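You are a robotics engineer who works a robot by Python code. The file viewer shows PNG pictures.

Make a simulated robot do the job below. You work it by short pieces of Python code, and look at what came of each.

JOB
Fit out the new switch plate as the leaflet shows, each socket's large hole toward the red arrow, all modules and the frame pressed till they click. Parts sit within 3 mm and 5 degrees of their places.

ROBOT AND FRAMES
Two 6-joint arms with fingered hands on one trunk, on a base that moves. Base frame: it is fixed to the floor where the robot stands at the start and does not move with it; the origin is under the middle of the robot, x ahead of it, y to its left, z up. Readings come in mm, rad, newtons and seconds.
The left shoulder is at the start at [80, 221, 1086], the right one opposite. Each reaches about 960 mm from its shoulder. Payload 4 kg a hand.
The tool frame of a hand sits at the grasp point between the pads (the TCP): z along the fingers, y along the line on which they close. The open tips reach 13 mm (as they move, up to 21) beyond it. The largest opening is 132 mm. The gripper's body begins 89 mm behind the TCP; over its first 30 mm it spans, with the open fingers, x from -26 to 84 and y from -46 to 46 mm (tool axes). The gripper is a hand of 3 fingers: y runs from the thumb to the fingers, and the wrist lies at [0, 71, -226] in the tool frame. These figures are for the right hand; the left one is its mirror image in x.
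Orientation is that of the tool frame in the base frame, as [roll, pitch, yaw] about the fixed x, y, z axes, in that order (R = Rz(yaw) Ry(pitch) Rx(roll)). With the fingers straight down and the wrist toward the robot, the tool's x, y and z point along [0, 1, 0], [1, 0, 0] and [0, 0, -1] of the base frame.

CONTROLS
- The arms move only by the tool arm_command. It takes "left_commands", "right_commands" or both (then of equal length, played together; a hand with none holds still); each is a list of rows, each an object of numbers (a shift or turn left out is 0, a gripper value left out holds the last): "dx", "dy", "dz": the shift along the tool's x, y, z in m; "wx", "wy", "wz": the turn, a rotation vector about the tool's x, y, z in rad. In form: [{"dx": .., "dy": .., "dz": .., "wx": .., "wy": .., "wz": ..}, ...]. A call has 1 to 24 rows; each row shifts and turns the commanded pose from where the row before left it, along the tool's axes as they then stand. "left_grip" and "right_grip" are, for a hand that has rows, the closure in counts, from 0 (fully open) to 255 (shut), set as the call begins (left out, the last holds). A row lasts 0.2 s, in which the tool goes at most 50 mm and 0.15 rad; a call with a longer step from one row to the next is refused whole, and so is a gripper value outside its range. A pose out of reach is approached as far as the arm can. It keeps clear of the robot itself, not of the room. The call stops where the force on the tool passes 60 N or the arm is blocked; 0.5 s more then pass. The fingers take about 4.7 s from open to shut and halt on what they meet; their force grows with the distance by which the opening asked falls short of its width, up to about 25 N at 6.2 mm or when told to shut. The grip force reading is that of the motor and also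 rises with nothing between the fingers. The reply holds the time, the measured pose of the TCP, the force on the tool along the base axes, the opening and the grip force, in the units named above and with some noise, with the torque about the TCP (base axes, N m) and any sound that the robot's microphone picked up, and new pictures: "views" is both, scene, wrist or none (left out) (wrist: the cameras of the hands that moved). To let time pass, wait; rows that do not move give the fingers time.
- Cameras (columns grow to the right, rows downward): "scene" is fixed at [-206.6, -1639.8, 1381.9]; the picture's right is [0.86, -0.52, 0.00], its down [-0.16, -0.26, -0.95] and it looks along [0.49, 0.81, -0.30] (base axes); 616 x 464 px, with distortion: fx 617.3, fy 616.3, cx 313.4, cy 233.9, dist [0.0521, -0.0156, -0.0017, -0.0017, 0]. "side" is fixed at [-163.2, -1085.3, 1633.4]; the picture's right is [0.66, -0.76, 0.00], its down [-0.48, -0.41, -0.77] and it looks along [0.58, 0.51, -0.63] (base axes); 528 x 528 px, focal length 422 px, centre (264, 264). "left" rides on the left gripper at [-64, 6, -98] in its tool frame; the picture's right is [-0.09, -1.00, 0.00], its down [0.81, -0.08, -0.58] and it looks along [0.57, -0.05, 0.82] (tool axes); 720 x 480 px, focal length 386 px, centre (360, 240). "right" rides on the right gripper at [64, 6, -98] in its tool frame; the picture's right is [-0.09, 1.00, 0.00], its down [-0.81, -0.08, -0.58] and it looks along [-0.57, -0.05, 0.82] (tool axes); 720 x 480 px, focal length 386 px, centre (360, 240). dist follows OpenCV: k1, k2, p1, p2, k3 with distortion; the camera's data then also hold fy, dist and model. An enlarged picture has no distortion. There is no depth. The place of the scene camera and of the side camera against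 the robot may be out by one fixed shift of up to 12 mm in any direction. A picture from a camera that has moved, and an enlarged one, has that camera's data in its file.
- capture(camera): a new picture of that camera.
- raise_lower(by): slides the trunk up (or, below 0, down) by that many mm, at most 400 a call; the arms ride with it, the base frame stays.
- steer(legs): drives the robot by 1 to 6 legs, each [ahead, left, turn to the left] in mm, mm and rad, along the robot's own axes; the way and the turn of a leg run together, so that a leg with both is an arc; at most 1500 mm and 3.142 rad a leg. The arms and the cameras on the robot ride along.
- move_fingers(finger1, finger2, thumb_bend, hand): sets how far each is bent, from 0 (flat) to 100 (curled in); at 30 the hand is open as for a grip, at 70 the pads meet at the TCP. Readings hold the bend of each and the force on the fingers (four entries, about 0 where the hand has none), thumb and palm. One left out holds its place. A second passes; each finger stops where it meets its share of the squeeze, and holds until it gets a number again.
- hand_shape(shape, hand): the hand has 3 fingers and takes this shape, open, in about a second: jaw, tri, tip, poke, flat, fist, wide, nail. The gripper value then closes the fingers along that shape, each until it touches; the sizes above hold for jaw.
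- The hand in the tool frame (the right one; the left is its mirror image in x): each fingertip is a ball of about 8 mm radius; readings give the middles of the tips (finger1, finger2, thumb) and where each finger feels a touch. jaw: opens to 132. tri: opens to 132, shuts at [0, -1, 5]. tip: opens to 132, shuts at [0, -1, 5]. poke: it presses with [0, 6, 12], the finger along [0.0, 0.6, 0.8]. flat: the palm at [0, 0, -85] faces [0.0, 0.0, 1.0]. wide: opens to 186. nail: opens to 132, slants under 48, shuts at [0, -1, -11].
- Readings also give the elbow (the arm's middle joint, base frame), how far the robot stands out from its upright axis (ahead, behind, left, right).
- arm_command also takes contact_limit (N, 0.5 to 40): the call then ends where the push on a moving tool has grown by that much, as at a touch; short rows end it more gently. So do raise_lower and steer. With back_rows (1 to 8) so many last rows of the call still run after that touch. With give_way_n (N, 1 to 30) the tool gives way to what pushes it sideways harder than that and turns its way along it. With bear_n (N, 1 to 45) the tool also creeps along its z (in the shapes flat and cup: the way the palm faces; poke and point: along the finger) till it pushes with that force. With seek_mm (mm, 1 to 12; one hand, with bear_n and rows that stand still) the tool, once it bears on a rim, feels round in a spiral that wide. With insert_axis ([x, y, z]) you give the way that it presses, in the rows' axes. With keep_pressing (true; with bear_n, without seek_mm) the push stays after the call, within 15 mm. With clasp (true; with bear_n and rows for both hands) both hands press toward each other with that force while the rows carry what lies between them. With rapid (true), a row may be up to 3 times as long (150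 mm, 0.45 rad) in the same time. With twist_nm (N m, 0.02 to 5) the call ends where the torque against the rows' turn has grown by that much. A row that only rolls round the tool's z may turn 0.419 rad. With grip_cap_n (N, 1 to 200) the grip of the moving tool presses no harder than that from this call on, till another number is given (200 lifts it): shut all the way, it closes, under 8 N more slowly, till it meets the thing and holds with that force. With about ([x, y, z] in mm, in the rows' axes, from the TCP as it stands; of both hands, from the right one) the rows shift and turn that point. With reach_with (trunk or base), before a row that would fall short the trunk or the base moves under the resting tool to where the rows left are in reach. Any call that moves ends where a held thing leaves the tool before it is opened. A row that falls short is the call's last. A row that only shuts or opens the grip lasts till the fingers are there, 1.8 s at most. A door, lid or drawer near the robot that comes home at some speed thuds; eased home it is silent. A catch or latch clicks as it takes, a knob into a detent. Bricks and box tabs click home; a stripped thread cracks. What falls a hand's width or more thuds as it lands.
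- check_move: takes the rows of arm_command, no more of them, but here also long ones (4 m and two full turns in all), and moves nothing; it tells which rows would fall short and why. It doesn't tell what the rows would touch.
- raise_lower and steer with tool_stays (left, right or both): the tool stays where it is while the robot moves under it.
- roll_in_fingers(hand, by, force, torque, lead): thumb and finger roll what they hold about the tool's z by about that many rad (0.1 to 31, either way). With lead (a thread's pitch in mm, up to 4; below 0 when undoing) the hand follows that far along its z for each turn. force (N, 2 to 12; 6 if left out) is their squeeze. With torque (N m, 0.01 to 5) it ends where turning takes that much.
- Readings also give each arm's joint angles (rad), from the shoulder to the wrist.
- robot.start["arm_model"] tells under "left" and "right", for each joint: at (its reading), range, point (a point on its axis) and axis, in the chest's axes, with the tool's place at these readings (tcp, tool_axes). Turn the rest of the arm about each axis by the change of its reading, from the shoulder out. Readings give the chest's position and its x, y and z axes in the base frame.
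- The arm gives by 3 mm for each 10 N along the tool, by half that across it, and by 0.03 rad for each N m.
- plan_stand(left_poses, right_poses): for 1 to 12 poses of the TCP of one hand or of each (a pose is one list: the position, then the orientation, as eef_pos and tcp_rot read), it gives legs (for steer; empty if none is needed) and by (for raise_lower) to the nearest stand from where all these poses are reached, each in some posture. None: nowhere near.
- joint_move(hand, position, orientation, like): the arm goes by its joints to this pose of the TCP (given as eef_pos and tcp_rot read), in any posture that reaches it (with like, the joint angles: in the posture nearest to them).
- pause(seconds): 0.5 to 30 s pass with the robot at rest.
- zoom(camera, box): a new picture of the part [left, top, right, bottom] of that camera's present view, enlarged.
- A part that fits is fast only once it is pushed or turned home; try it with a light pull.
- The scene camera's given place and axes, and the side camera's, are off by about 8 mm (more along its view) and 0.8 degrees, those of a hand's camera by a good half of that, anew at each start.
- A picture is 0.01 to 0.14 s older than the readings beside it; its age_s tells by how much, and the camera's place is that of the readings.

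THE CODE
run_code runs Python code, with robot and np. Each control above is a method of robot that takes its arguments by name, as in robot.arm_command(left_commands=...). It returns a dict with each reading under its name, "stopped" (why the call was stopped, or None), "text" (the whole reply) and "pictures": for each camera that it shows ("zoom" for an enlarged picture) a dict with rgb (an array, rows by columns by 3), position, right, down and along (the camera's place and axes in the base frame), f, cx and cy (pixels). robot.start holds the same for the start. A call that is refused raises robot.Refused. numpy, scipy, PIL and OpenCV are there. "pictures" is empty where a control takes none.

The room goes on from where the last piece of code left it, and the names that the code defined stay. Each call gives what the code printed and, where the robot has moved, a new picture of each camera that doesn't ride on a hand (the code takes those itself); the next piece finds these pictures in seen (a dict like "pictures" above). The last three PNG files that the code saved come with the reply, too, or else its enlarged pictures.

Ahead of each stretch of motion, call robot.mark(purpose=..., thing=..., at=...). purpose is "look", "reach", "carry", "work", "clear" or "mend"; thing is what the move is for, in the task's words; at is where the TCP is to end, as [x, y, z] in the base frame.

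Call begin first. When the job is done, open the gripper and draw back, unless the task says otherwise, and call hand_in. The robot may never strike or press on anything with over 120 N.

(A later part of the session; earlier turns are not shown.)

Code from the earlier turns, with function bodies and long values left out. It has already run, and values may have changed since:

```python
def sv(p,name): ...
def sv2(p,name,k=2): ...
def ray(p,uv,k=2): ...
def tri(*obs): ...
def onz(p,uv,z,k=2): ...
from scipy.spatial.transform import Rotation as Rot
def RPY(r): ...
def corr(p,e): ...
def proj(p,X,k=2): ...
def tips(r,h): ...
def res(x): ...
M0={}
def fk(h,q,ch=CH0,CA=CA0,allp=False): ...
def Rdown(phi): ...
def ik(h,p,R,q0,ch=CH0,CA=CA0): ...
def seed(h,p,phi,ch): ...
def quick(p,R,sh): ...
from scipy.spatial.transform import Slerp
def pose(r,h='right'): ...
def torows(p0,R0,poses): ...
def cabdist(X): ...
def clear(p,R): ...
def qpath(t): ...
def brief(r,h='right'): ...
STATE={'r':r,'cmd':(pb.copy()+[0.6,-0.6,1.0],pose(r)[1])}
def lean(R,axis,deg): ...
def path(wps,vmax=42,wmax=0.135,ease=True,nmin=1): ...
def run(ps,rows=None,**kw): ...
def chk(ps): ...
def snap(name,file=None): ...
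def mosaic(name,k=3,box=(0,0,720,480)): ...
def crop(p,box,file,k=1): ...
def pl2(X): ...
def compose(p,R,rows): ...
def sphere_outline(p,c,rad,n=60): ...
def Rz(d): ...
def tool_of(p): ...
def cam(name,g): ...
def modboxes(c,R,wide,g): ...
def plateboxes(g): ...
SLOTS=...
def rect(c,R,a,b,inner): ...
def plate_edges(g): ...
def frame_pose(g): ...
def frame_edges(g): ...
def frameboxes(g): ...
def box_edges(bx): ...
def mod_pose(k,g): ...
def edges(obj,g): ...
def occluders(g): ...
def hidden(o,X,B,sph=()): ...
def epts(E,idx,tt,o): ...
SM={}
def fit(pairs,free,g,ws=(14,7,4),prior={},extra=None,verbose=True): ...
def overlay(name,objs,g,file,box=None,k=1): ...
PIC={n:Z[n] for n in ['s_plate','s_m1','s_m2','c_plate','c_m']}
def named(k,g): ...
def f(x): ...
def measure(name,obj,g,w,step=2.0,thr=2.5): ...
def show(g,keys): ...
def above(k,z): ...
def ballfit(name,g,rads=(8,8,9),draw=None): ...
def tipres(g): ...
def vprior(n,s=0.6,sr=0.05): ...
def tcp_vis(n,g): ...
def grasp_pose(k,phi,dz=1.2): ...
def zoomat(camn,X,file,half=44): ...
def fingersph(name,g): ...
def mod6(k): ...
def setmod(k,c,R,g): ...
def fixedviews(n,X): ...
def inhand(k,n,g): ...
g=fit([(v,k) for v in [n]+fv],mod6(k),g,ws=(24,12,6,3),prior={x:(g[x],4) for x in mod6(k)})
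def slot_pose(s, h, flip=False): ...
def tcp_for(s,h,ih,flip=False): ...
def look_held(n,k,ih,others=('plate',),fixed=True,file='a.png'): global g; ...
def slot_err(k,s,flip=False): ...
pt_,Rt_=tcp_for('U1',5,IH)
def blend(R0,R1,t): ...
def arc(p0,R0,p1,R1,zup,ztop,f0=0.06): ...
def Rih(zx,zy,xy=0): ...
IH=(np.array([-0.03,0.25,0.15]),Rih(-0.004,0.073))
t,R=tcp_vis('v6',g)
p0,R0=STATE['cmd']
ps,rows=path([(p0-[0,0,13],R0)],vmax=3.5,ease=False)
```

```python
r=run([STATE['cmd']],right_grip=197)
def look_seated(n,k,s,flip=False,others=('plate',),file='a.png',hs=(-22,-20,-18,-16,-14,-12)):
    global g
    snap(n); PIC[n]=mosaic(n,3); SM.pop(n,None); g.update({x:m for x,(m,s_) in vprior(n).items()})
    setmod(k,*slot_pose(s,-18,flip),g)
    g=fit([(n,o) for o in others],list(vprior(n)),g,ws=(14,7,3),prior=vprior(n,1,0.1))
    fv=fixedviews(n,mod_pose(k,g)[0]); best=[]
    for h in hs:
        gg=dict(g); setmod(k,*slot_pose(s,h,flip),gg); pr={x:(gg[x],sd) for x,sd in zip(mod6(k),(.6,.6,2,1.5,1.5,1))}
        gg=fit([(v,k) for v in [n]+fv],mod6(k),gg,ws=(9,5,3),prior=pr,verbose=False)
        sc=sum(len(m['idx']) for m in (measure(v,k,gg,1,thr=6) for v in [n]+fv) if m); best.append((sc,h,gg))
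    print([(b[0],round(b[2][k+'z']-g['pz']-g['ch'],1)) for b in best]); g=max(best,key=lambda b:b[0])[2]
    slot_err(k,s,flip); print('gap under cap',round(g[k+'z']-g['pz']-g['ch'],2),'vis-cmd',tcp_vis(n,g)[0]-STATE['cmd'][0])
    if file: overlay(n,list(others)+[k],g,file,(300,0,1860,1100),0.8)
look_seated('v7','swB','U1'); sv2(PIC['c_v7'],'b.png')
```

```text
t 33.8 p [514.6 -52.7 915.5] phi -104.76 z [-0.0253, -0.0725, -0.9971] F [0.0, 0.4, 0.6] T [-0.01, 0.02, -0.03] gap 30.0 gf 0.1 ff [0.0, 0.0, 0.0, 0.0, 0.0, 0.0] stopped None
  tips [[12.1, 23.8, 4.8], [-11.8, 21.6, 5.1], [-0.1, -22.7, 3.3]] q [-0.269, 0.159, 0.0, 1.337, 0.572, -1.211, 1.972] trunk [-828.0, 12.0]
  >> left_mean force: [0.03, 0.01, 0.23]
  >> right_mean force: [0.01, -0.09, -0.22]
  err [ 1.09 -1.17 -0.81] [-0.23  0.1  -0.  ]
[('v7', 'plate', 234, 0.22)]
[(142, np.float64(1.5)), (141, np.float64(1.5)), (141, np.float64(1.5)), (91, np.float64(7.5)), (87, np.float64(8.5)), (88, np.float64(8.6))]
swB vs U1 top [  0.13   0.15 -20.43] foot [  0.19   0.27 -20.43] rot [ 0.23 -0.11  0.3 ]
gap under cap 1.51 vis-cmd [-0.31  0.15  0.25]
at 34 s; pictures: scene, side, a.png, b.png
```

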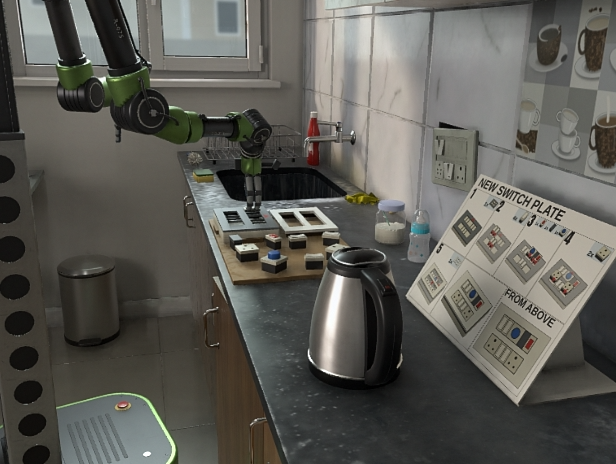

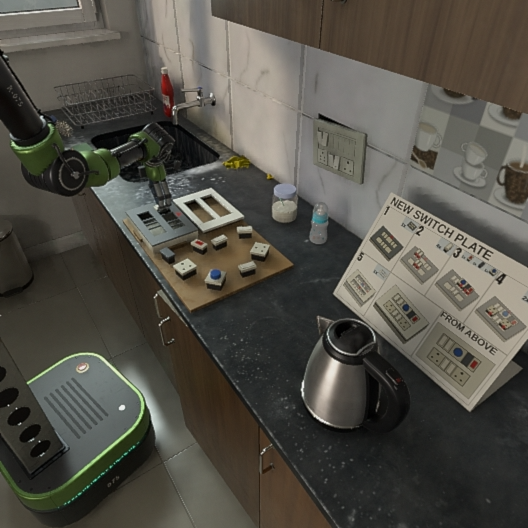

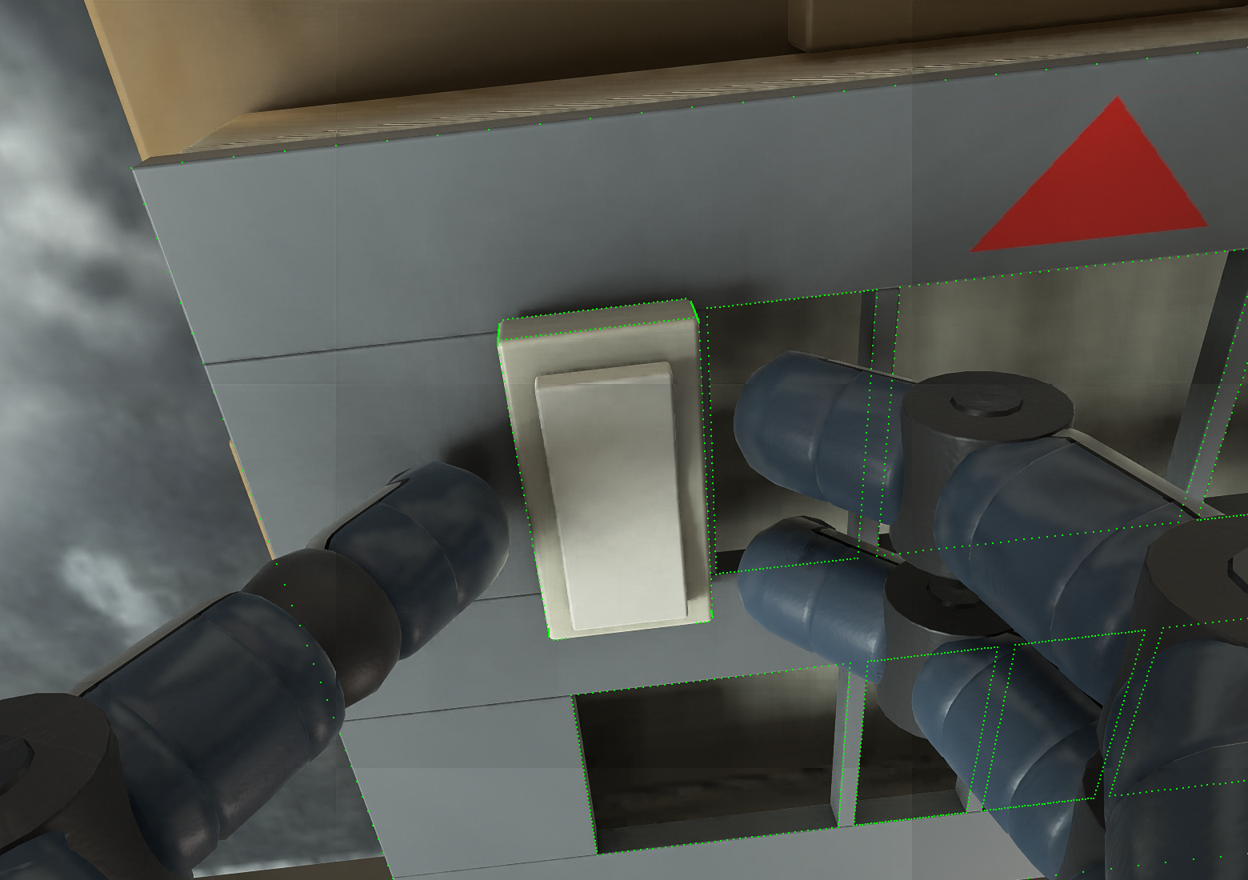

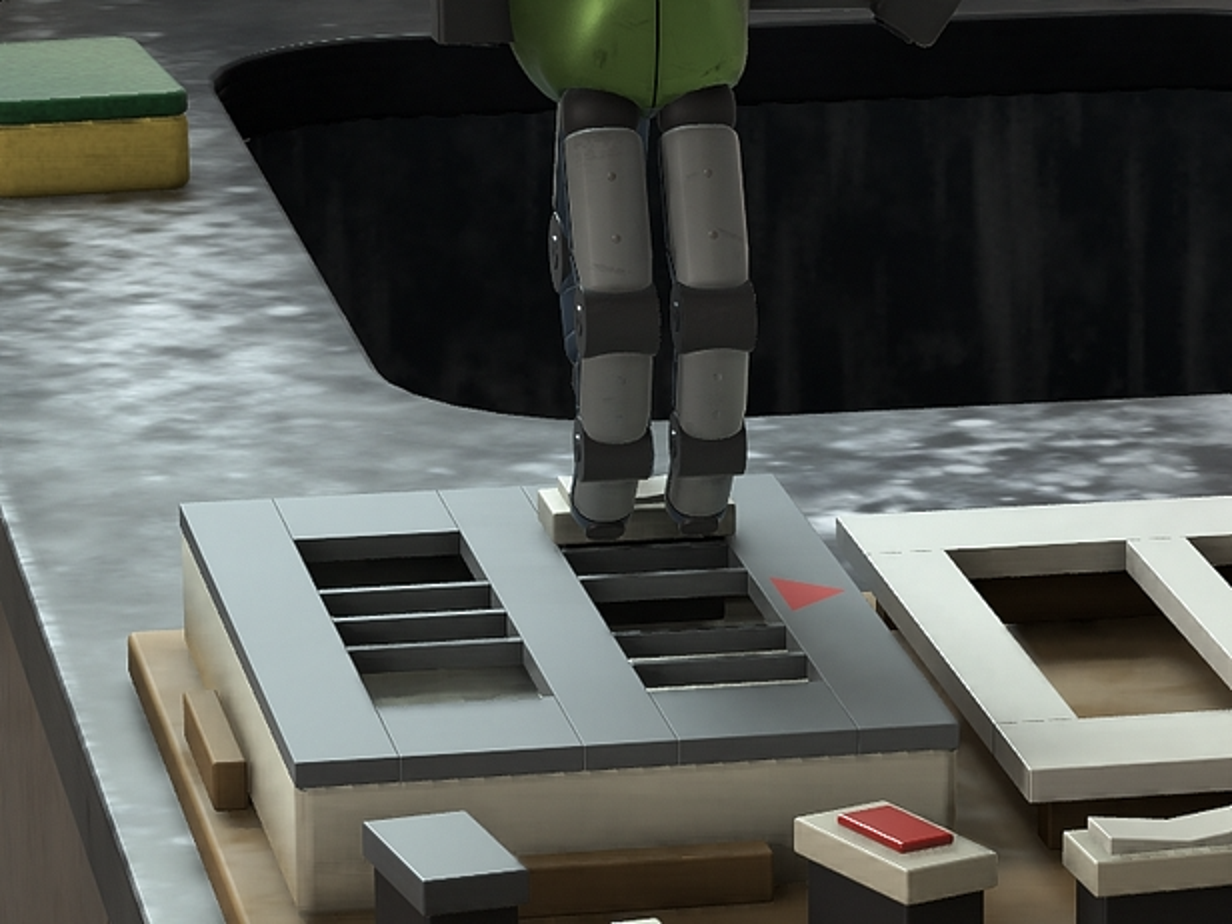

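```python
def press_pose(k,phi,dz):
    R=Rdown(phi); return np.array([g[k+'x'],g[k+'y'],g[k+'z']+13.3+dz])-0.5*R[:,1],R
pp,Rp=press_pose('swB',g['pyaw']-90,8)
robot.mark(purpose='work',thing='switch module',at=(pp-[0,0,7]).round().tolist())
r=run([(pp,Rp)]*5,right_grip=255)
r=run([STATE['cmd']]*2,bear_n=20)
z=zoomat('scene',pp-[0,0,15],'a.png'); snap('tmp','b.png')
```

```text
t 35.4 p [516.  -50.7 929.5] phi -104.73 z [0.003, -0.0045, -1.0] F [0.0, -0.2, -0.6] T [0.05, 0.02, 0.01] gap 0.2 gf 5.6 ff [0.0, 0.0, 0.0, 0.0, 0.0, 0.0] stopped None
  tips [[12.2, 5.0, 4.6], [-12.1, 5.1, 5.5], [0.0, -8.3, 4.2]] q [-0.239, 0.131, 0.0, 1.398, 0.641, -1.225, 1.934] trunk [-828.0, 12.0]
  >> left_mean force: [0.06, 0.0, 0.14]
  >> right_mean force: [0.18, 0.05, 0.01]
  err [2.29 0.45 0.92] [-0.26 -0.17  0.03]
t 36.5 p [516.4 -51.6 923.5] phi -104.67 z [0.0047, -0.0018, -1.0] F [-3.3, -2.1, 13.1] T [-0.01, 0.06, 0.04] gap 0.2 gf 11.9 ff [0.0, 0.0, 0.0, 0.0, 0.1, 0.1] stopped None
  tips [[12.4, 2.4, 3.8], [-12.2, 2.0, 4.8], [-0.2, -4.4, 2.1]] q [-0.237, 0.138, 0.0, 1.365, 0.648, -1.206, 1.918] trunk [-828.0, 12.0]
  >> left_mean force: [-0.17, -0.31, -0.05]
  >> right_mean force: [-0.48, -0.34, 7.07]
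  >> heard: snap
  err [ 2.69 -0.45 -5.08] [-0.11 -0.27  0.09]
at 36 s; pictures: scene, side, a.png, b.png
```

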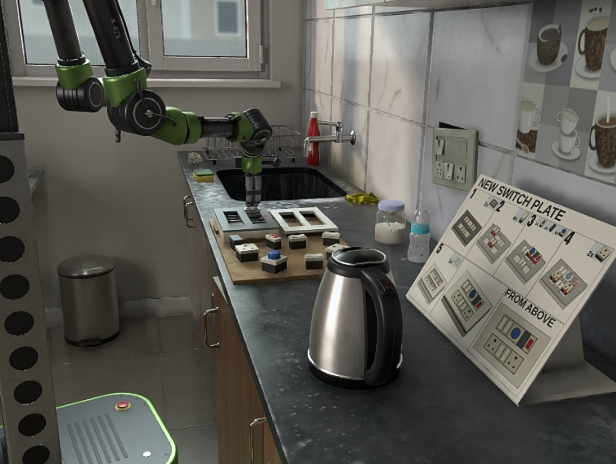

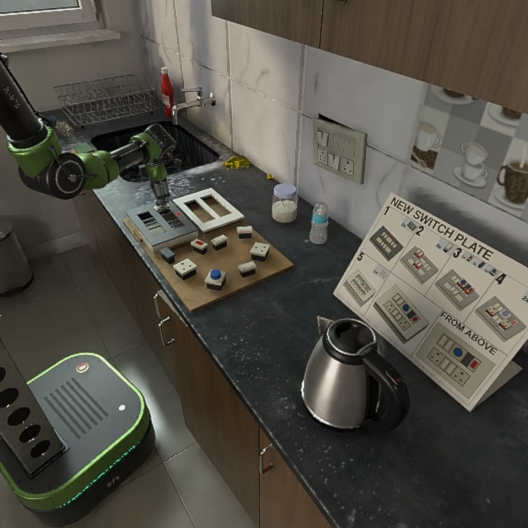

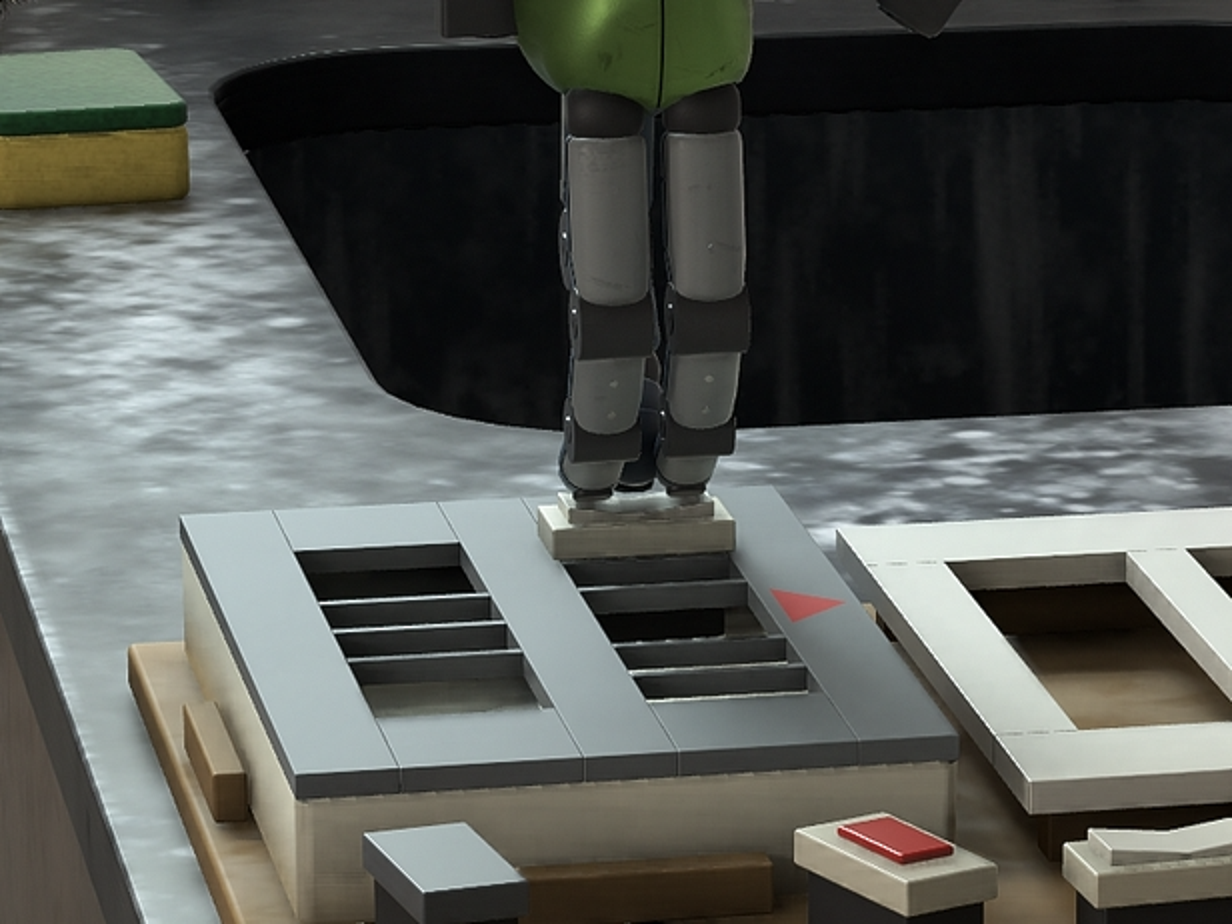

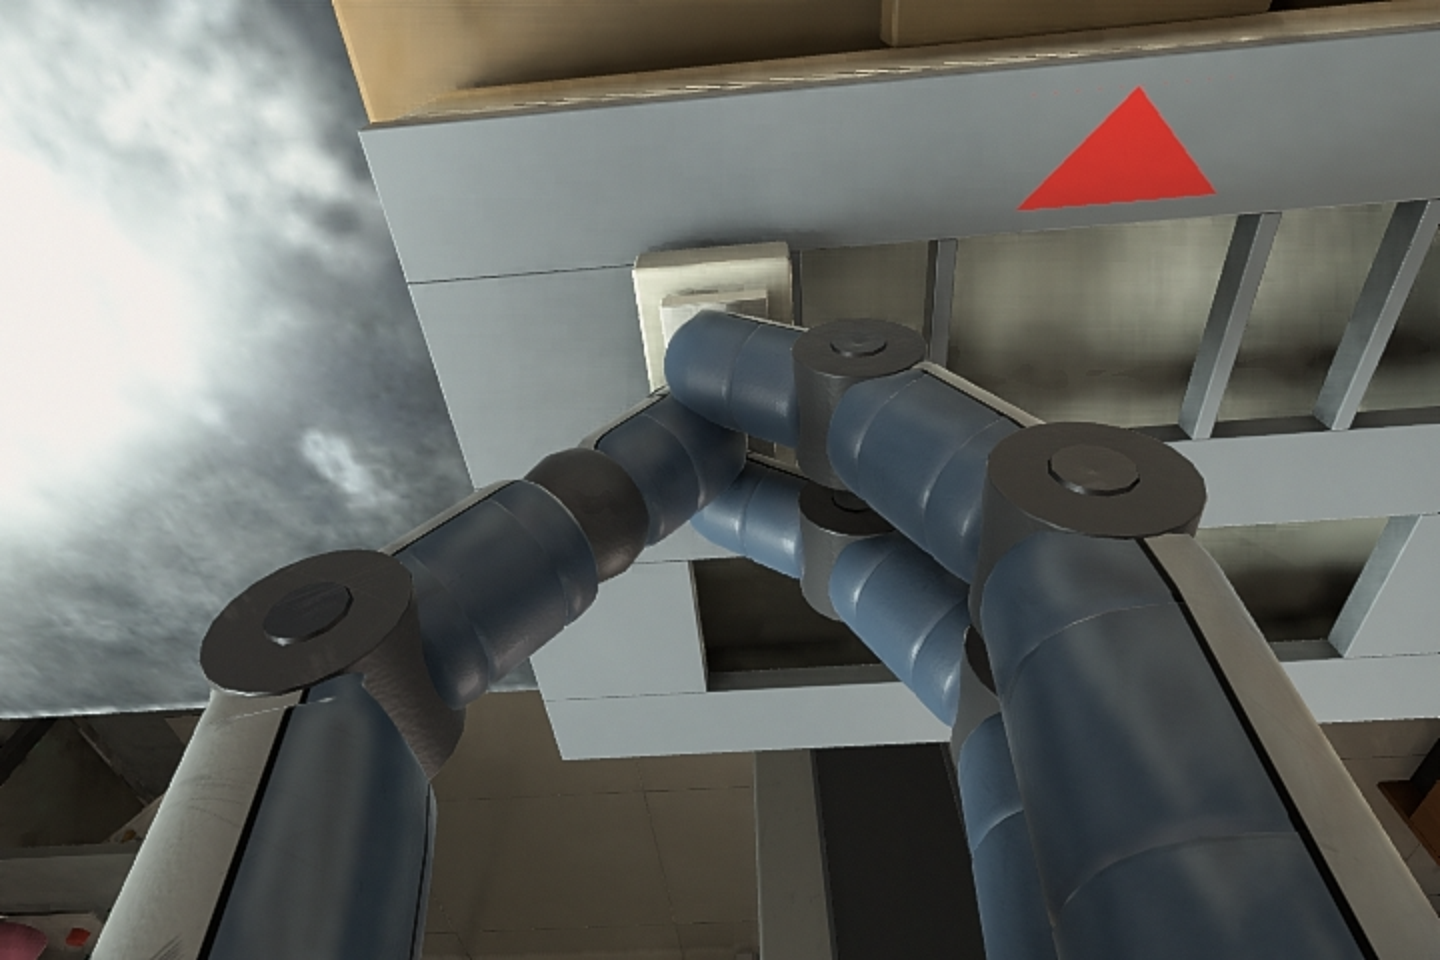

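```python
def locate(n,objs,file=None,ws=(18,9,3)):
    global g
    snap(n); PIC[n]=mosaic(n,3); SM.pop(n,None); g.update({x:m for x,(m,s_) in vprior(n).items()})
    g=fit([(n,o) for o in objs],list(vprior(n)),g,ws=ws,prior=vprior(n,1.2,0.1))
    t,R=tcp_vis(n,g); print('vis',t,'vis-cmd',t-STATE['cmd'][0],np.degrees(Rot.from_matrix(R@STATE['cmd'][1].T).as_rotvec()),'vis-read',t-PIC[n]['tcp'][0])
    if file: overlay(n,objs,g,file,k=0.6)
    return t,R
look_seated('v8','swB','U1',hs=(-22,-20.4),file=None)
setmod('swB',*slot_pose('U1',-22),g)
STATE['cmd']=(np.r_[pp[:2],921],Rp)
def grasp_pose(k,phi,dz=1.6):
    R=Rdown(phi); return np.array([g[k+'x'],g[k+'y'],g['mz']+dz])-0.2*R[:,1],R
pg,Rg=grasp_pose('swA',g['swAw']-90); p0,R0=STATE['cmd']
robot.mark(purpose='reach',thing='switch module',at=pg.round().tolist())
ps,rows=path(arc(p0,R0,pg+[0,0,26],Rg,934,940),vmax=38)
if chk(ps):
    r=run(ps,right_grip=182); t,R=locate('v9',['plate']+[k for k in M0],'a.png')
```

```text
[('v8', 'plate', 205, 0.42)]
[(132, np.float64(0.4)), (132, np.float64(0.4))]
swB vs U1 top [  0.01   0.05 -21.58] foot [ -0.02  -0.2  -21.58] rot [-0.47  0.07  0.21]
gap under cap 0.35 vis-cmd [ 0.54  0.14 -5.51]
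10 rows: every row is in reach cab 234
t 38.9 p [ 527.2 -309.4  917.7] phi -100.20 z [-0.0047, -0.0038, -1.0] F [-0.2, -0.9, -0.2] T [-0.02, 0.03, 0.01] gap 39.0 gf 0.2 ff [0.1, 0.0, 0.1, 0.0, 0.0, 0.1] stopped None
  tips [[12.3, 26.6, 5.2], [-12.3, 27.0, 5.4], [-0.2, -28.3, 3.7]] q [0.347, 0.239, 0.0, 1.22, 0.682, -1.593, 1.37] trunk [-828.0, 12.0]
  err [ 3.04  0.01 -1.74] [-0.22  0.27 -0.  ]
[('v9', 'plate', 70, 0.61), ('v9', 'blank', 111, 0.26), ('v9', 'lamp', 107, 0.19), ('v9', 'sockA', 102, 0.32), ('v9', 'swA', 82, 0.23), ('v9', 'sockB', 22, 0.2), ('v9', 'swD', 22, 0.39)]
vis [ 526.9  -308.92  916.87] vis-cmd [ 2.75  0.49 -2.56] [-0.15  0.23 -0.03] vis-read [-0.3   0.48 -0.83]
at 39 s; pictures: scene, side, a.png
```

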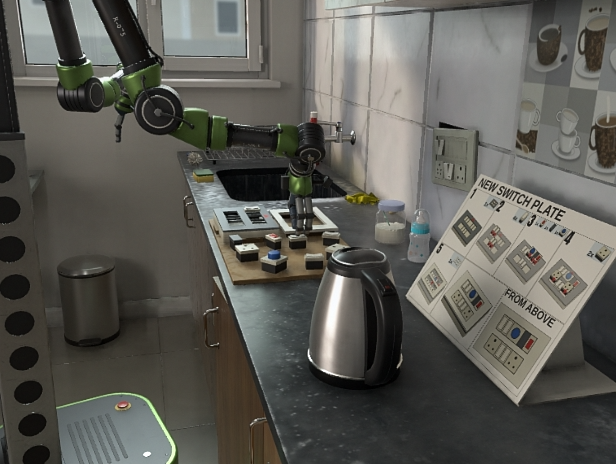

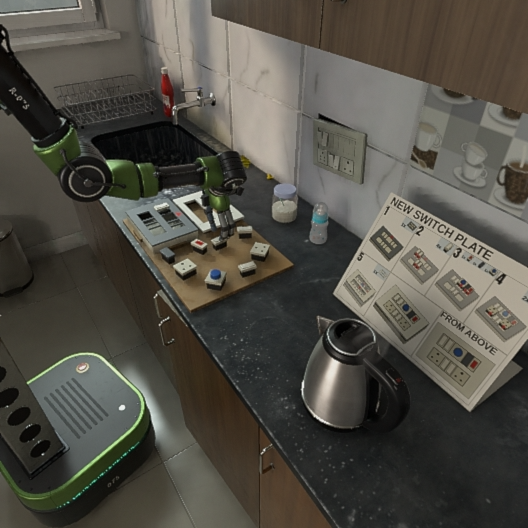

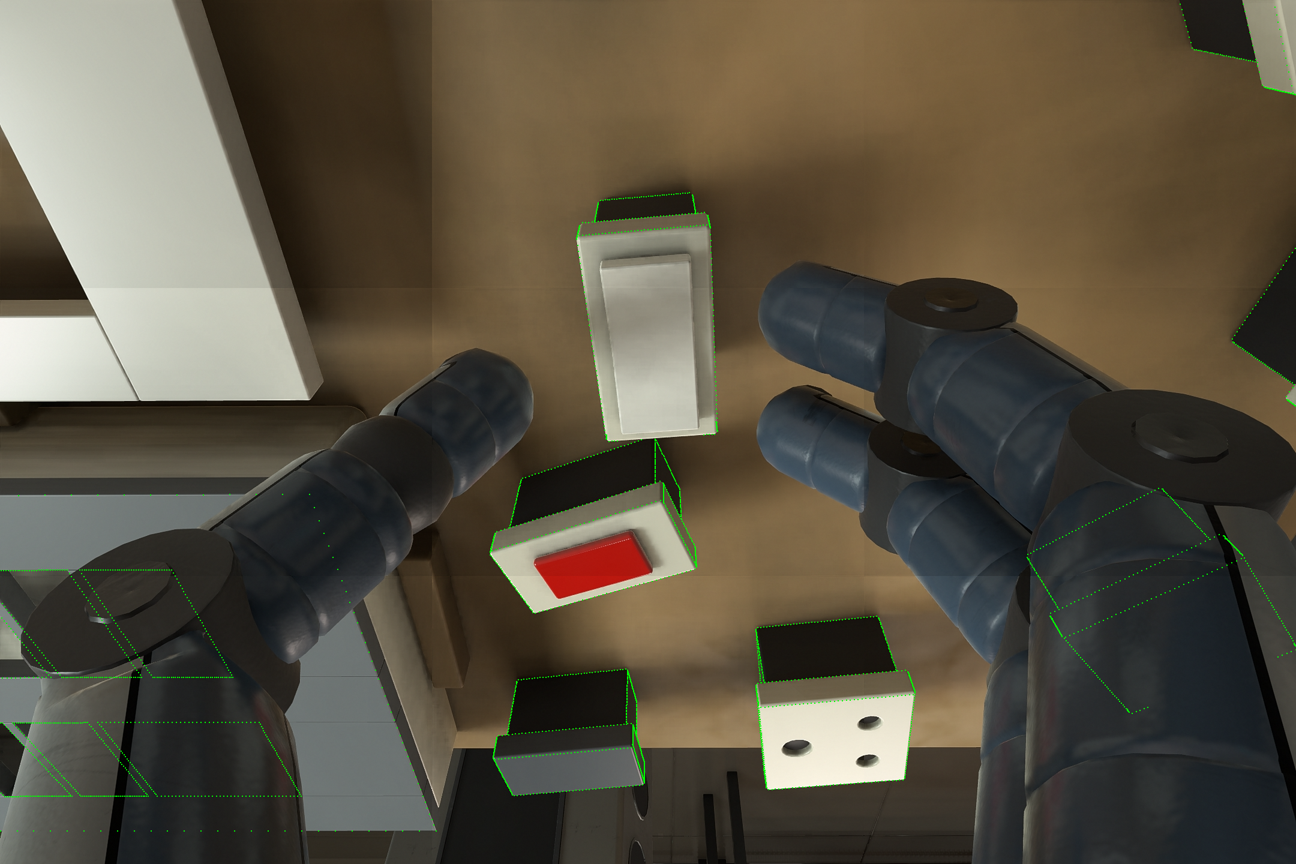

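```python
CNT=[9]
def nv(): CNT[0]+=1; return f'v{CNT[0]}'
def descend_grip(k,pg,Rg,t,R,cap=10):
    STATE['cmd']=(t,R)
    ps,rows=path([(pg+[0,0,13],Rg),(pg,Rg)],vmax=9); r=run(ps)
    t,R=locate(nv(),['plate']+list(M0),ws=(20,10,3))
    e=pg-t; print('remaining (tool)',Rg.T@e)
    if np.linalg.norm(e)>3: return None
    STATE['cmd']=(t,R)
    r=run([(pg,R)] if np.linalg.norm((Rg.T@e)[1:])>0.35 else [(t,R)],right_grip=255,grip_cap_n=cap)
    if r['right_grip_force']<0.8*cap: r=run([STATE['cmd']])
    Rm=mod_pose(k,g)[1]
    return look_held(nv(),k,(Rg.T@(mod_pose(k,g)[0]-pg)-[0,0,.4],Rg.T@Rm),['plate']+[o for o in M0 if o!=k])
IH=descend_grip('swA',pg,Rg,t,R)
```

```text
t 40.1 p [ 524.6 -312.1  892.4] phi -100.26 z [-0.0015, 0.0029, -1.0] F [0.6, 1.2, 0.3] T [-0.02, 0.03, 0.02] gap 39.0 gf 0.1 ff [0.0, 0.0, 0.0, 0.1, 0.0, 0.0] stopped None
  tips [[12.3, 26.6, 5.2], [-12.3, 27.0, 5.4], [-0.2, -28.3, 3.7]] q [0.358, 0.253, 0.0, 1.127, 0.688, -1.539, 1.309] trunk [-828.0, 12.0]
  err [ 0.44 -2.69 -1.04] [ 0.17  0.09 -0.06]
[('v10', 'plate', 22, 0.88), ('v10', 'blank', 87, 0.39), ('v10', 'lamp', 104, 0.22), ('v10', 'sockA', 93, 0.25), ('v10', 'swA', 83, 0.15), ('v10', 'sockB', 5, 0.18)]
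vis [ 524.12 -311.35  893.08] vis-cmd [-0.04 -1.93 -0.36] [0.17 0.02 0.  ] vis-read [-0.48  0.75  0.68]
remaining (tool) [-0.3  -1.91 -0.36]
t 40.9 p [ 523.8 -309.4  892.7] phi -100.26 z [-0.0019, 0.0009, -1.0] F [0.1, -0.2, 0.6] T [0.0, 0.03, -0.02] gap 24.1 gf 0.1 ff [0.3, 0.3, 0.0, 0.1, 0.4, 0.1] stopped None
  tips [[11.6, 18.9, 5.6], [-12.3, 19.0, 5.1], [-0.4, -20.1, 4.7]] q [0.354, 0.25, 0.0, 1.131, 0.689, -1.536, 1.314] trunk [-828.0, 12.0]
  >> right_touch: [[12.1, 11.2, 6.1], [-10.9, 11.1, 6.7], [0.4, -13.1, 2.9]]
  err [-0.36  0.01 -0.74] [-0.12  0.09 -0.06]
t 41.8 p [ 524.  -309.2  892.6] phi -100.26 z [-0.0019, 0.0009, -1.0] F [-0.4, 1.1, -0.6] T [0.01, 0.0, 0.0] gap 21.2 gf 10.0 ff [4.2, 4.3, 0.1, 0.0, 8.4, 0.0] stopped None
  tips [[12.0, 17.1, 5.5], [-12.6, 16.9, 5.4], [0.1, -19.7, 3.0]] q [0.353, 0.25, 0.0, 1.129, 0.689, -1.536, 1.314] trunk [-828.0, 12.0]
  >> left_mean force: [0.3, 0.23, -0.47]
  >> right_mean force: [-0.32, -0.34, 0.03]
  >> right_touch: [[12.4, 11.4, 4.9], [-12.0, 10.8, 4.8], [0.8, -11.6, 2.9]]
  err [-0.16  0.21 -0.84] [-0.12  0.09 -0.06]
[('v11', 'plate', 37, 0.51), ('v11', 'blank', 88, 0.27), ('v11', 'lamp', 100, 0.22), ('v11', 'sockA', 73, 0.19), ('v11', 'sockB', 1, 0.38)]
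[('v11', 'swA', 54, 0.08), ('s_v11', 'swA', 56, 0.18), ('c_v11', 'swA', 60, 0.14)]
{'swAx': 524.59, 'swAy': -308.25, 'swAz': 892.54, 'swArx': 0.51, 'swAry': -0.17, 'swAw': -10.17}
vis-cmd [-0.14  0.71 -0.91] [-0.01 -0.    0.01]
in hand [ 0.49 -0.55 -0.02] axes x [1.0, -0.0, -0.002] z [-0.002, 0.007, -1.0]
at 42 s; pictures: scene, side, a.png
```

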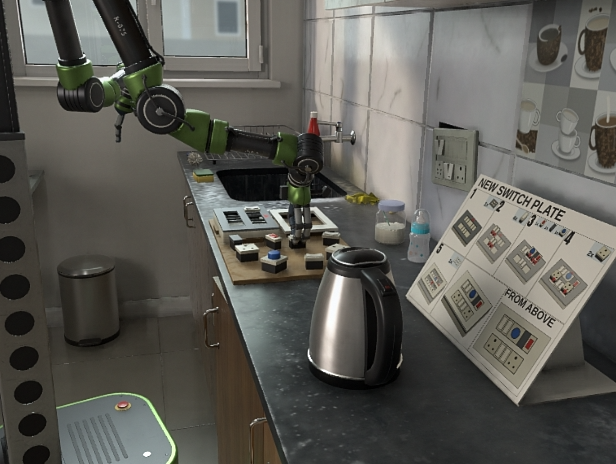

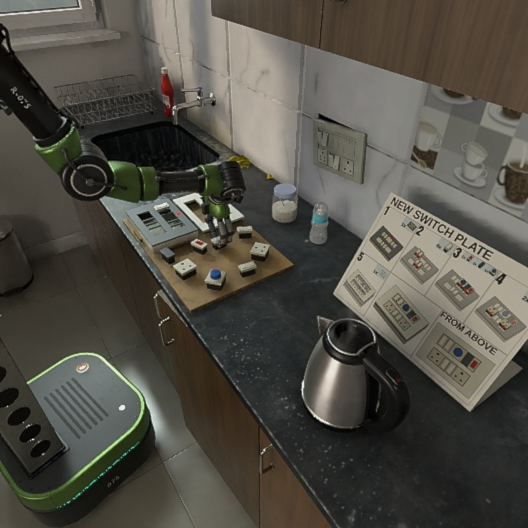

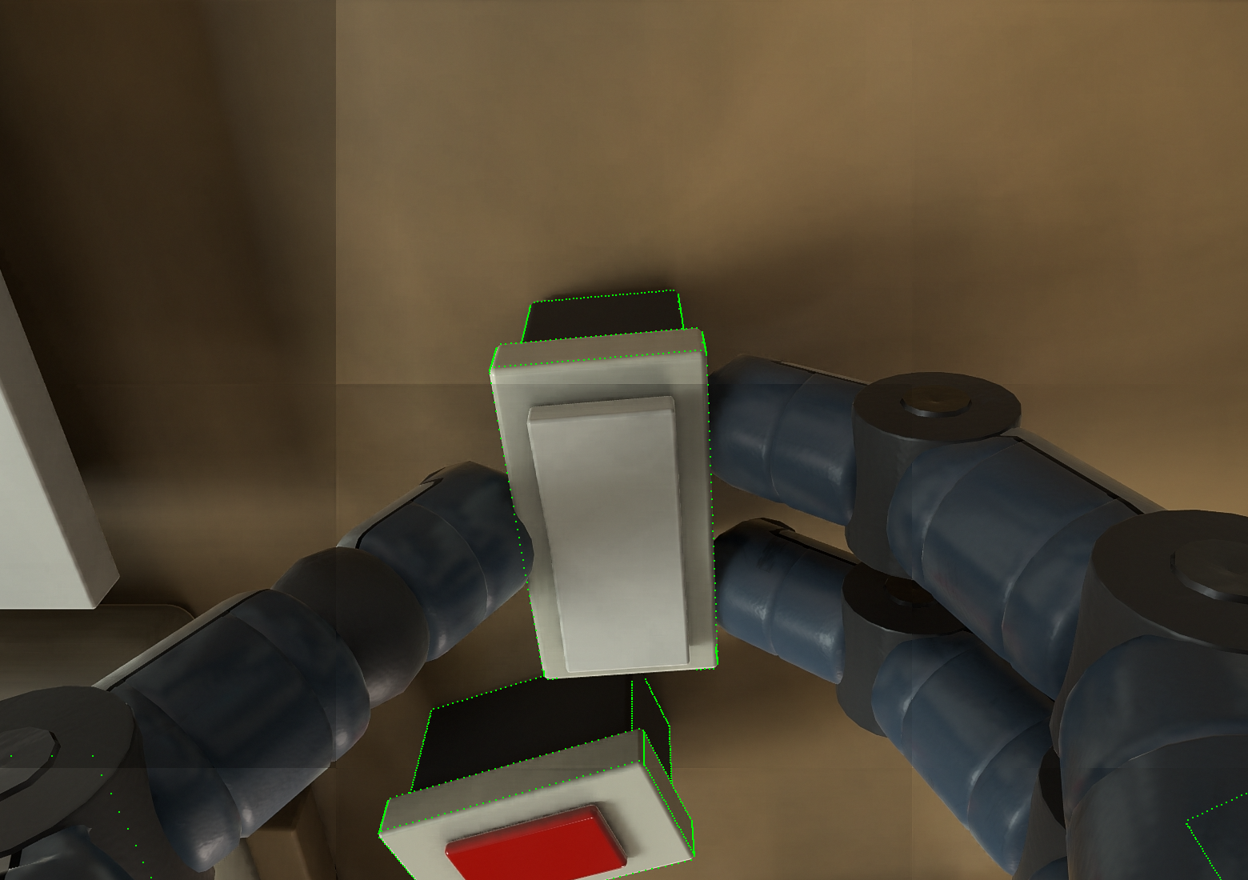

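```python
PLACED=['swB']
def look_held(n,k,ih,others=('plate',),fixed=True,file='a.png',ws=(14,7,3),refit=True):
    global g
    snap(n); PIC[n]=mosaic(n,3); SM.pop(n,None); g.update({x:m for x,(m,s) in vprior(n).items()})
    def put(): t,R=tcp_vis(n,g); setmod(k,t+R@ih[0],R@ih[1],g)
    put(); g=fit([(n,o) for o in others],list(vprior(n)),g,ws=(18,9,5,3),prior=vprior(n,1,0.1)); put()
    if refit:
        fv=fixedviews(n,mod_pose(k,g)[0]) if fixed else []
        g=fit([(v,k) for v in [n]+fv],mod6(k),g,ws=ws,prior={x:(g[x],3 if ws[0]>8 else .4) for x in mod6(k)})
    t,R=tcp_vis(n,g); print('vis-cmd',t-STATE['cmd'][0],np.degrees(Rot.from_matrix(R@STATE['cmd'][1].T).as_rotvec())); STATE['vis']=(t,R)
    if file: overlay(n,list(others)+[k],g,file,(300,0,1860,1100),0.8)
    return inhand(k,n,g)
def carry(k,s,ih,flip=False,off=(0,0),ztop=948,h=6):
    p0,R0=STATE['cmd']; pt_,Rt_=tcp_for(s,h,ih,flip); pt_=pt_+Rz(g['pyaw'])@np.r_[off,0]
    robot.mark(purpose='carry',thing=THING[k],at=tcp_for(s,-8,ih,flip)[0].round().tolist())
    ps,rows=path(arc(p0,R0,pt_,Rt_,932,ztop),vmax=38)
    if not chk(ps): return None
    r=run(ps); ih=look_held(nv(),k,ih,['plate']+PLACED,ws=(5,3)); slot_err(k,s,flip); return ih
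def line_up(k,s,ih,flip=False,h=1.8):
    STATE['cmd']=STATE['vis']; ps,rows=path([tcp_for(s,h,ih,flip)],nmin=2)
    r=run(ps); look_held(nv(),k,ih,['plate']+PLACED,refit=False); slot_err(k,s,flip)
THING={'swA':'switch module','swB':'switch module','swC':'switch module','swD':'switch module','lamp':'red lamp module','blank':'blank module','dim':'blue knob module','sockA':'socket','sockB':'socket'}
STATE['cmd']=tcp_vis('v11',g)
IH=carry('swA','U2',IH,off=(0,-1.5))
line_up('swA','U2',IH)
```

```text
10 rows: every row is in reach cab 229
t 44.4 p [504.4 -79.2 931.1] phi -104.67 z [-0.0012, -0.0086, -1.0] F [0.1, 0.5, 0.5] T [-0.03, 0.01, 0.0] gap 21.9 gf 9.9 ff [4.5, 4.6, 0.1, 0.0, 9.0, 0.0] stopped None
  tips [[12.0, 17.1, 5.5], [-12.6, 16.9, 5.4], [0.1, -19.7, 3.0]] q [-0.182, 0.086, 0.0, 1.461, 0.646, -1.276, 1.899] trunk [-828.0, 12.0]
  >> right_touch: [[12.8, 10.7, 5.0], [-12.0, 10.9, 5.1], [0.1, -12.4, 3.0]]
  err [-1.77 -1.84 -2.59] [-0.15 -0.15  0.1 ]
[('v12', 'plate', 249, 0.29), ('v12', 'swB', 35, 0.62)]
[('v12', 'swA', 60, 0.54), ('s_v12', 'swA', 54, 0.29), ('c_v12', 'swA', 59, 0.49)]
vis-cmd [-3.22 -1.01 -1.86] [-0.19 -0.23  0.14]
in hand [ 0.46 -0.87 -0.07] axes x [1.0, 0.002, -0.004] z [-0.004, 0.0, -1.0]
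swA vs U2 top [-2.88 -2.98  4.2 ] foot [-2.68 -3.24  4.2 ] rot [-0.49 -0.38  0.02]
t 45.3 p [509.  -75.  928.2] phi -104.61 z [-0.0028, 0.0013, -1.0] F [0.7, 0.3, 0.8] T [-0.01, 0.01, 0.01] gap 21.9 gf 9.6 ff [4.4, 4.5, 0.0, 0.1, 8.9, 0.0] stopped None
  tips [[12.0, 17.1, 5.5], [-12.6, 16.9, 5.4], [0.1, -19.7, 3.0]] q [-0.182, 0.101, 0.0, 1.436, 0.661, -1.269, 1.892] trunk [-828.0, 12.0]
  >> right_touch: [[12.4, 10.7, 5.0], [-11.4, 10.9, 5.6], [0.6, -12.7, 3.0]]
  err [ 2.5   1.22 -1.23] [ 0.04 -0.07  0.04]
[('v13', 'plate', 223, 0.25), ('v13', 'swB', 27, 0.8)]
vis-cmd [0.79 1.26 0.81] [ 0.08 -0.03  0.05]
in hand [ 0.46 -0.87 -0.07] axes x [1.0, 0.002, -0.004] z [-0.004, 0.0, -1.0]
swA vs U2 top [0.44 1.42 2.61] foot [0.45 1.46 2.61] rot [ 0.08 -0.01  0.05]
at 45 s; pictures: scene, side, a.png
```

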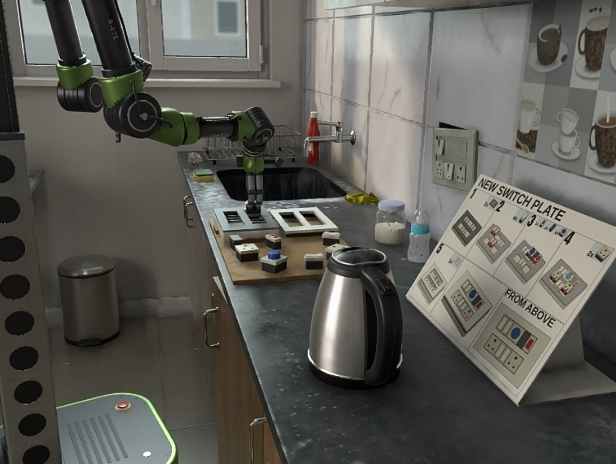

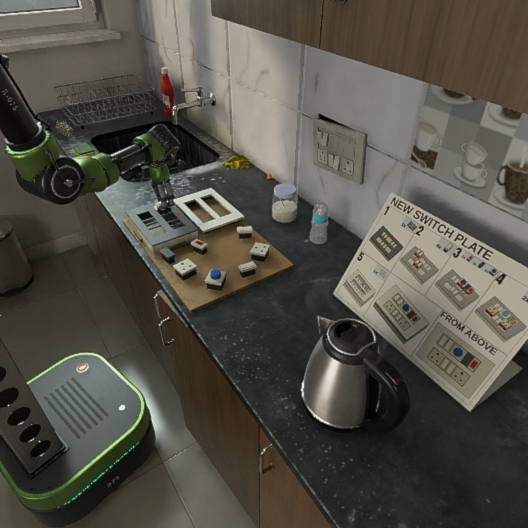

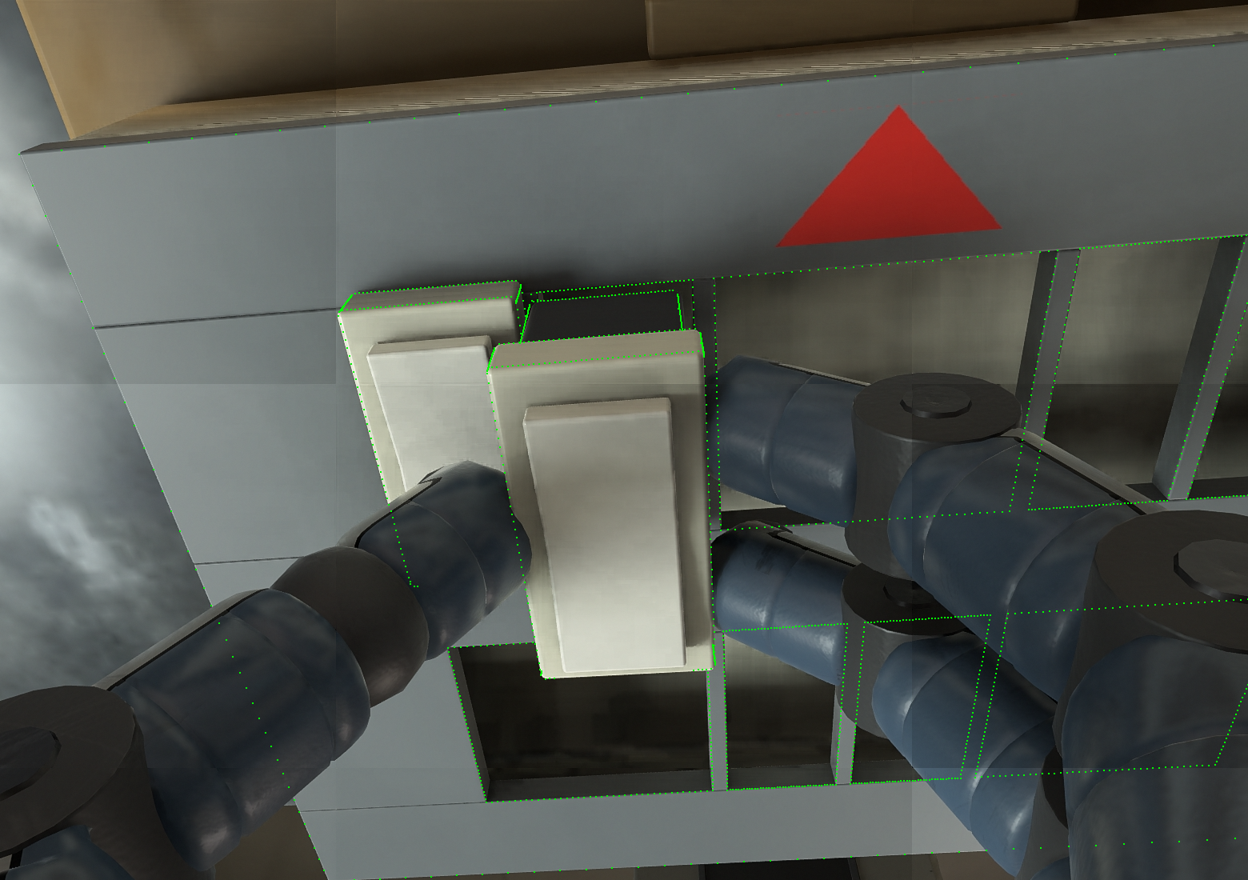

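```python
def foot_err(k,s,flip=False):
    c,R=mod_pose(k,g); c0,R0=slot_pose(s,0,flip); return Rz(g['pyaw']).T@(c-R[:,2]*g['mh']-c0+[0,0,g['mh']])
def nudge(k,s,ih,flip=False,h=1.3,gain=0.85):
    e=foot_err(k,s,flip); p0,R0=STATE['cmd']; d=Rz(g['pyaw'])@np.r_[-gain*e[:2],min(h-e[2],0)]
    r=run([(p0+d,R0)]); look_held(nv(),k,ih,['plate']+PLACED,refit=False); slot_err(k,s,flip)
def enter(k,s,depth,flip=False,lim=3):
    e=foot_err(k,s,flip); p0,R0=STATE['cmd']; d=Rz(g['pyaw'])@np.r_[-0.6*e[:2],0]; L=e[2]+depth; n=int(np.ceil(L/2.2))
    return run([(p0+d-[0,0,L*(i+1)/n],R0) for i in range(n)],contact_limit=lim)
nudge('swA','U2',IH)
if np.abs(foot_err('swA','U2')[:2]).max()<0.55:
    r=enter('swA','U2',5,lim=2.5); look_held(nv(),'swA',IH,['plate']+PLACED,refit=False); slot_err('swA','U2')
    z=zoomat('side',STATE['cmd'][0]-[0,0,15],'b.png')
```

```text
t 45.7 p [508.9 -77.1 930.9] phi -104.50 z [-0.0023, 0.0033, -1.0] F [0.2, -0.2, 0.5] T [-0.03, -0.05, 0.02] gap 21.9 gf 10.4 ff [4.5, 4.5, 0.0, 0.0, 9.0, 0.0] stopped None
  tips [[12.0, 17.1, 5.5], [-12.6, 16.9, 5.4], [0.1, -19.7, 3.0]] q [-0.18, 0.101, 0.0, 1.435, 0.663, -1.269, 1.888] trunk [-828.0, 12.0]
  >> right_touch: [[11.8, 11.7, 4.8], [-10.5, 11.0, 4.5], [0.2, -12.4, 3.3]]
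  err [3.08 0.22 2.78] [ 0.15 -0.1   0.15]
[('v14', 'plate', 237, 0.28), ('v14', 'swB', 30, 0.97)]
vis-cmd [1.51 1.7  1.61] [ 0.16 -0.08  0.07]
in hand [ 0.46 -0.87 -0.07] axes x [1.0, 0.002, -0.004] z [-0.004, 0.0, -1.0]
swA vs U2 top [0.65 0.79 2.1 ] foot [0.67 0.88 2.1 ] rot [ 0.18 -0.04  0.07]
at 46 s; pictures: scene, side, a.png
```

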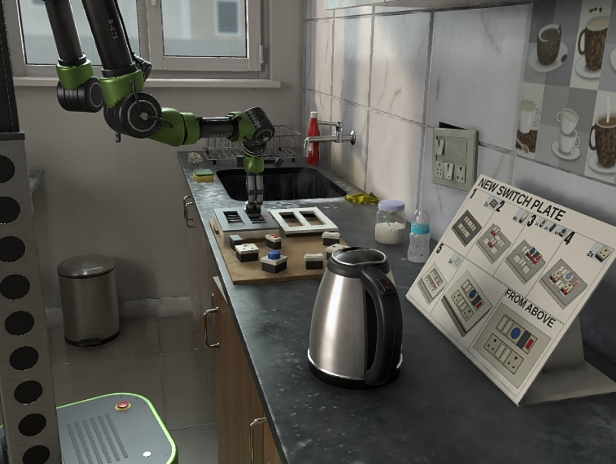

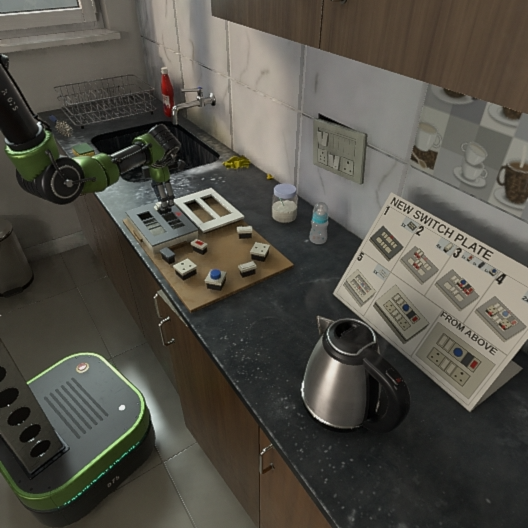

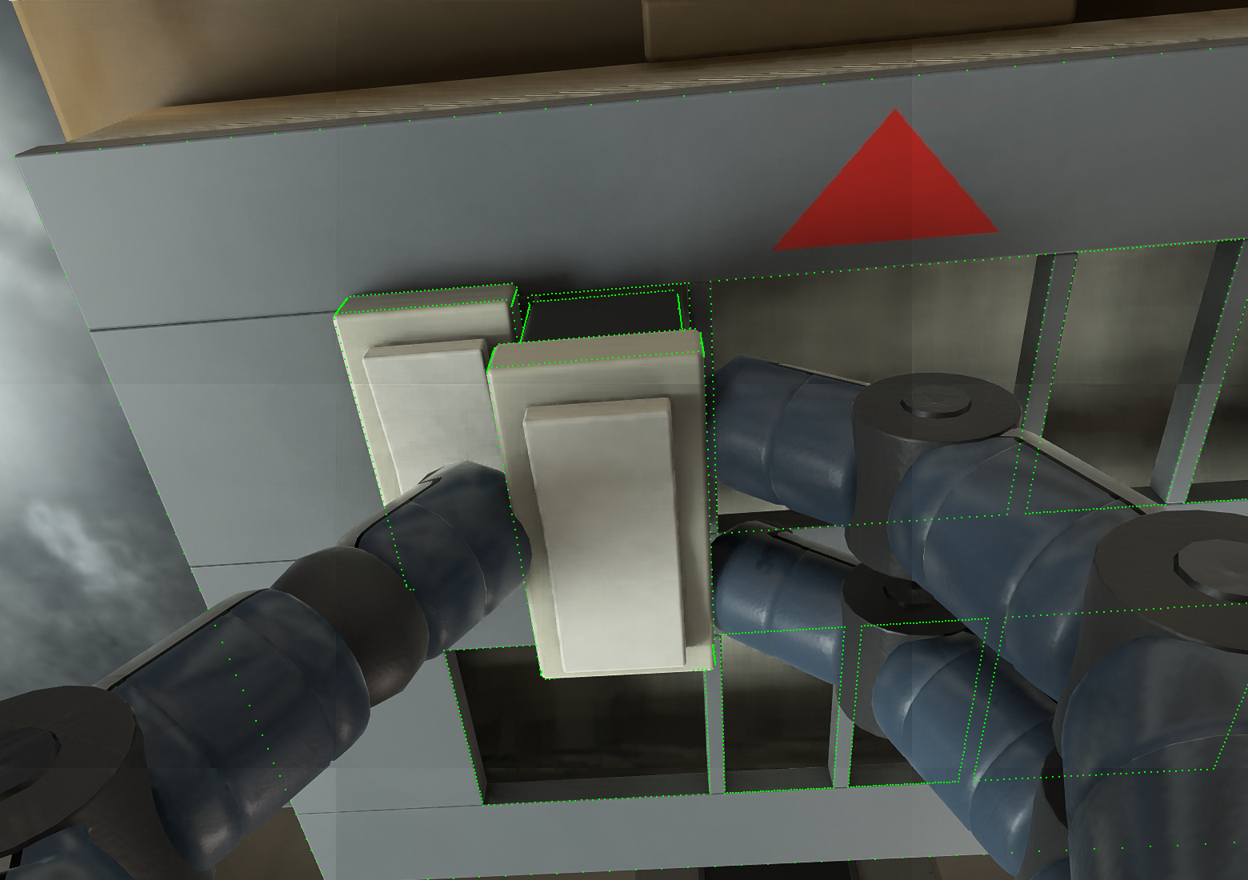

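```python
r=robot.pause(seconds=0.5); STATE['r']=r; brief(r)
look_held(nv(),'swA',IH,['plate']+PLACED,refit=False,file=None); slot_err('swA','U2')
if np.abs(foot_err('swA','U2')[:2]).max()<0.6:
    r=enter('swA','U2',5,lim=2.5); look_held(nv(),'swA',IH,['plate']+PLACED,refit=False); slot_err('swA','U2')
    z=zoomat('side',STATE['cmd'][0]-[0,0,15],'b.png')
else: overlay(f'v{CNT[0]}',['plate','swA'],g,'a.png',(800,280,1300,620),2)
```

```text
t 46.2 p [508.9 -77.3 930.7] phi -104.61 z [-0.0022, 0.0033, -1.0] F [0.8, 0.0, 0.1] T [-0.01, -0.01, 0.03] gap 21.9 gf 10.1 ff [4.5, 4.6, 0.0, 0.0, 9.1, 0.1] stopped None
  tips [[12.0, 17.1, 5.5], [-12.6, 16.9, 5.4], [0.1, -19.7, 3.0]] q [-0.18, 0.101, 0.0, 1.433, 0.663, -1.269, 1.888] trunk [-828.0, 12.0]
  >> left_mean force: [-0.25, 0.37, -0.19]
  >> right_mean force: [-0.16, 0.29, -0.07]
  >> right_touch: [[11.9, 10.6, 5.1], [-12.2, 11.3, 5.2], [0.3, -12.0, 3.2]]
[('v15', 'plate', 238, 0.28), ('v15', 'swB', 29, 0.89)]
vis-cmd [1.48 1.47 1.41] [ 0.17 -0.07  0.05]
in hand [ 0.46 -0.87 -0.07] axes x [1.0, 0.002, -0.004] z [-0.004, 0.0, -1.0]
swA vs U2 top [0.67 0.56 1.9 ] foot [0.69 0.66 1.9 ] rot [ 0.18 -0.03  0.05]
at 46 s; pictures: scene, side, a.png
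```

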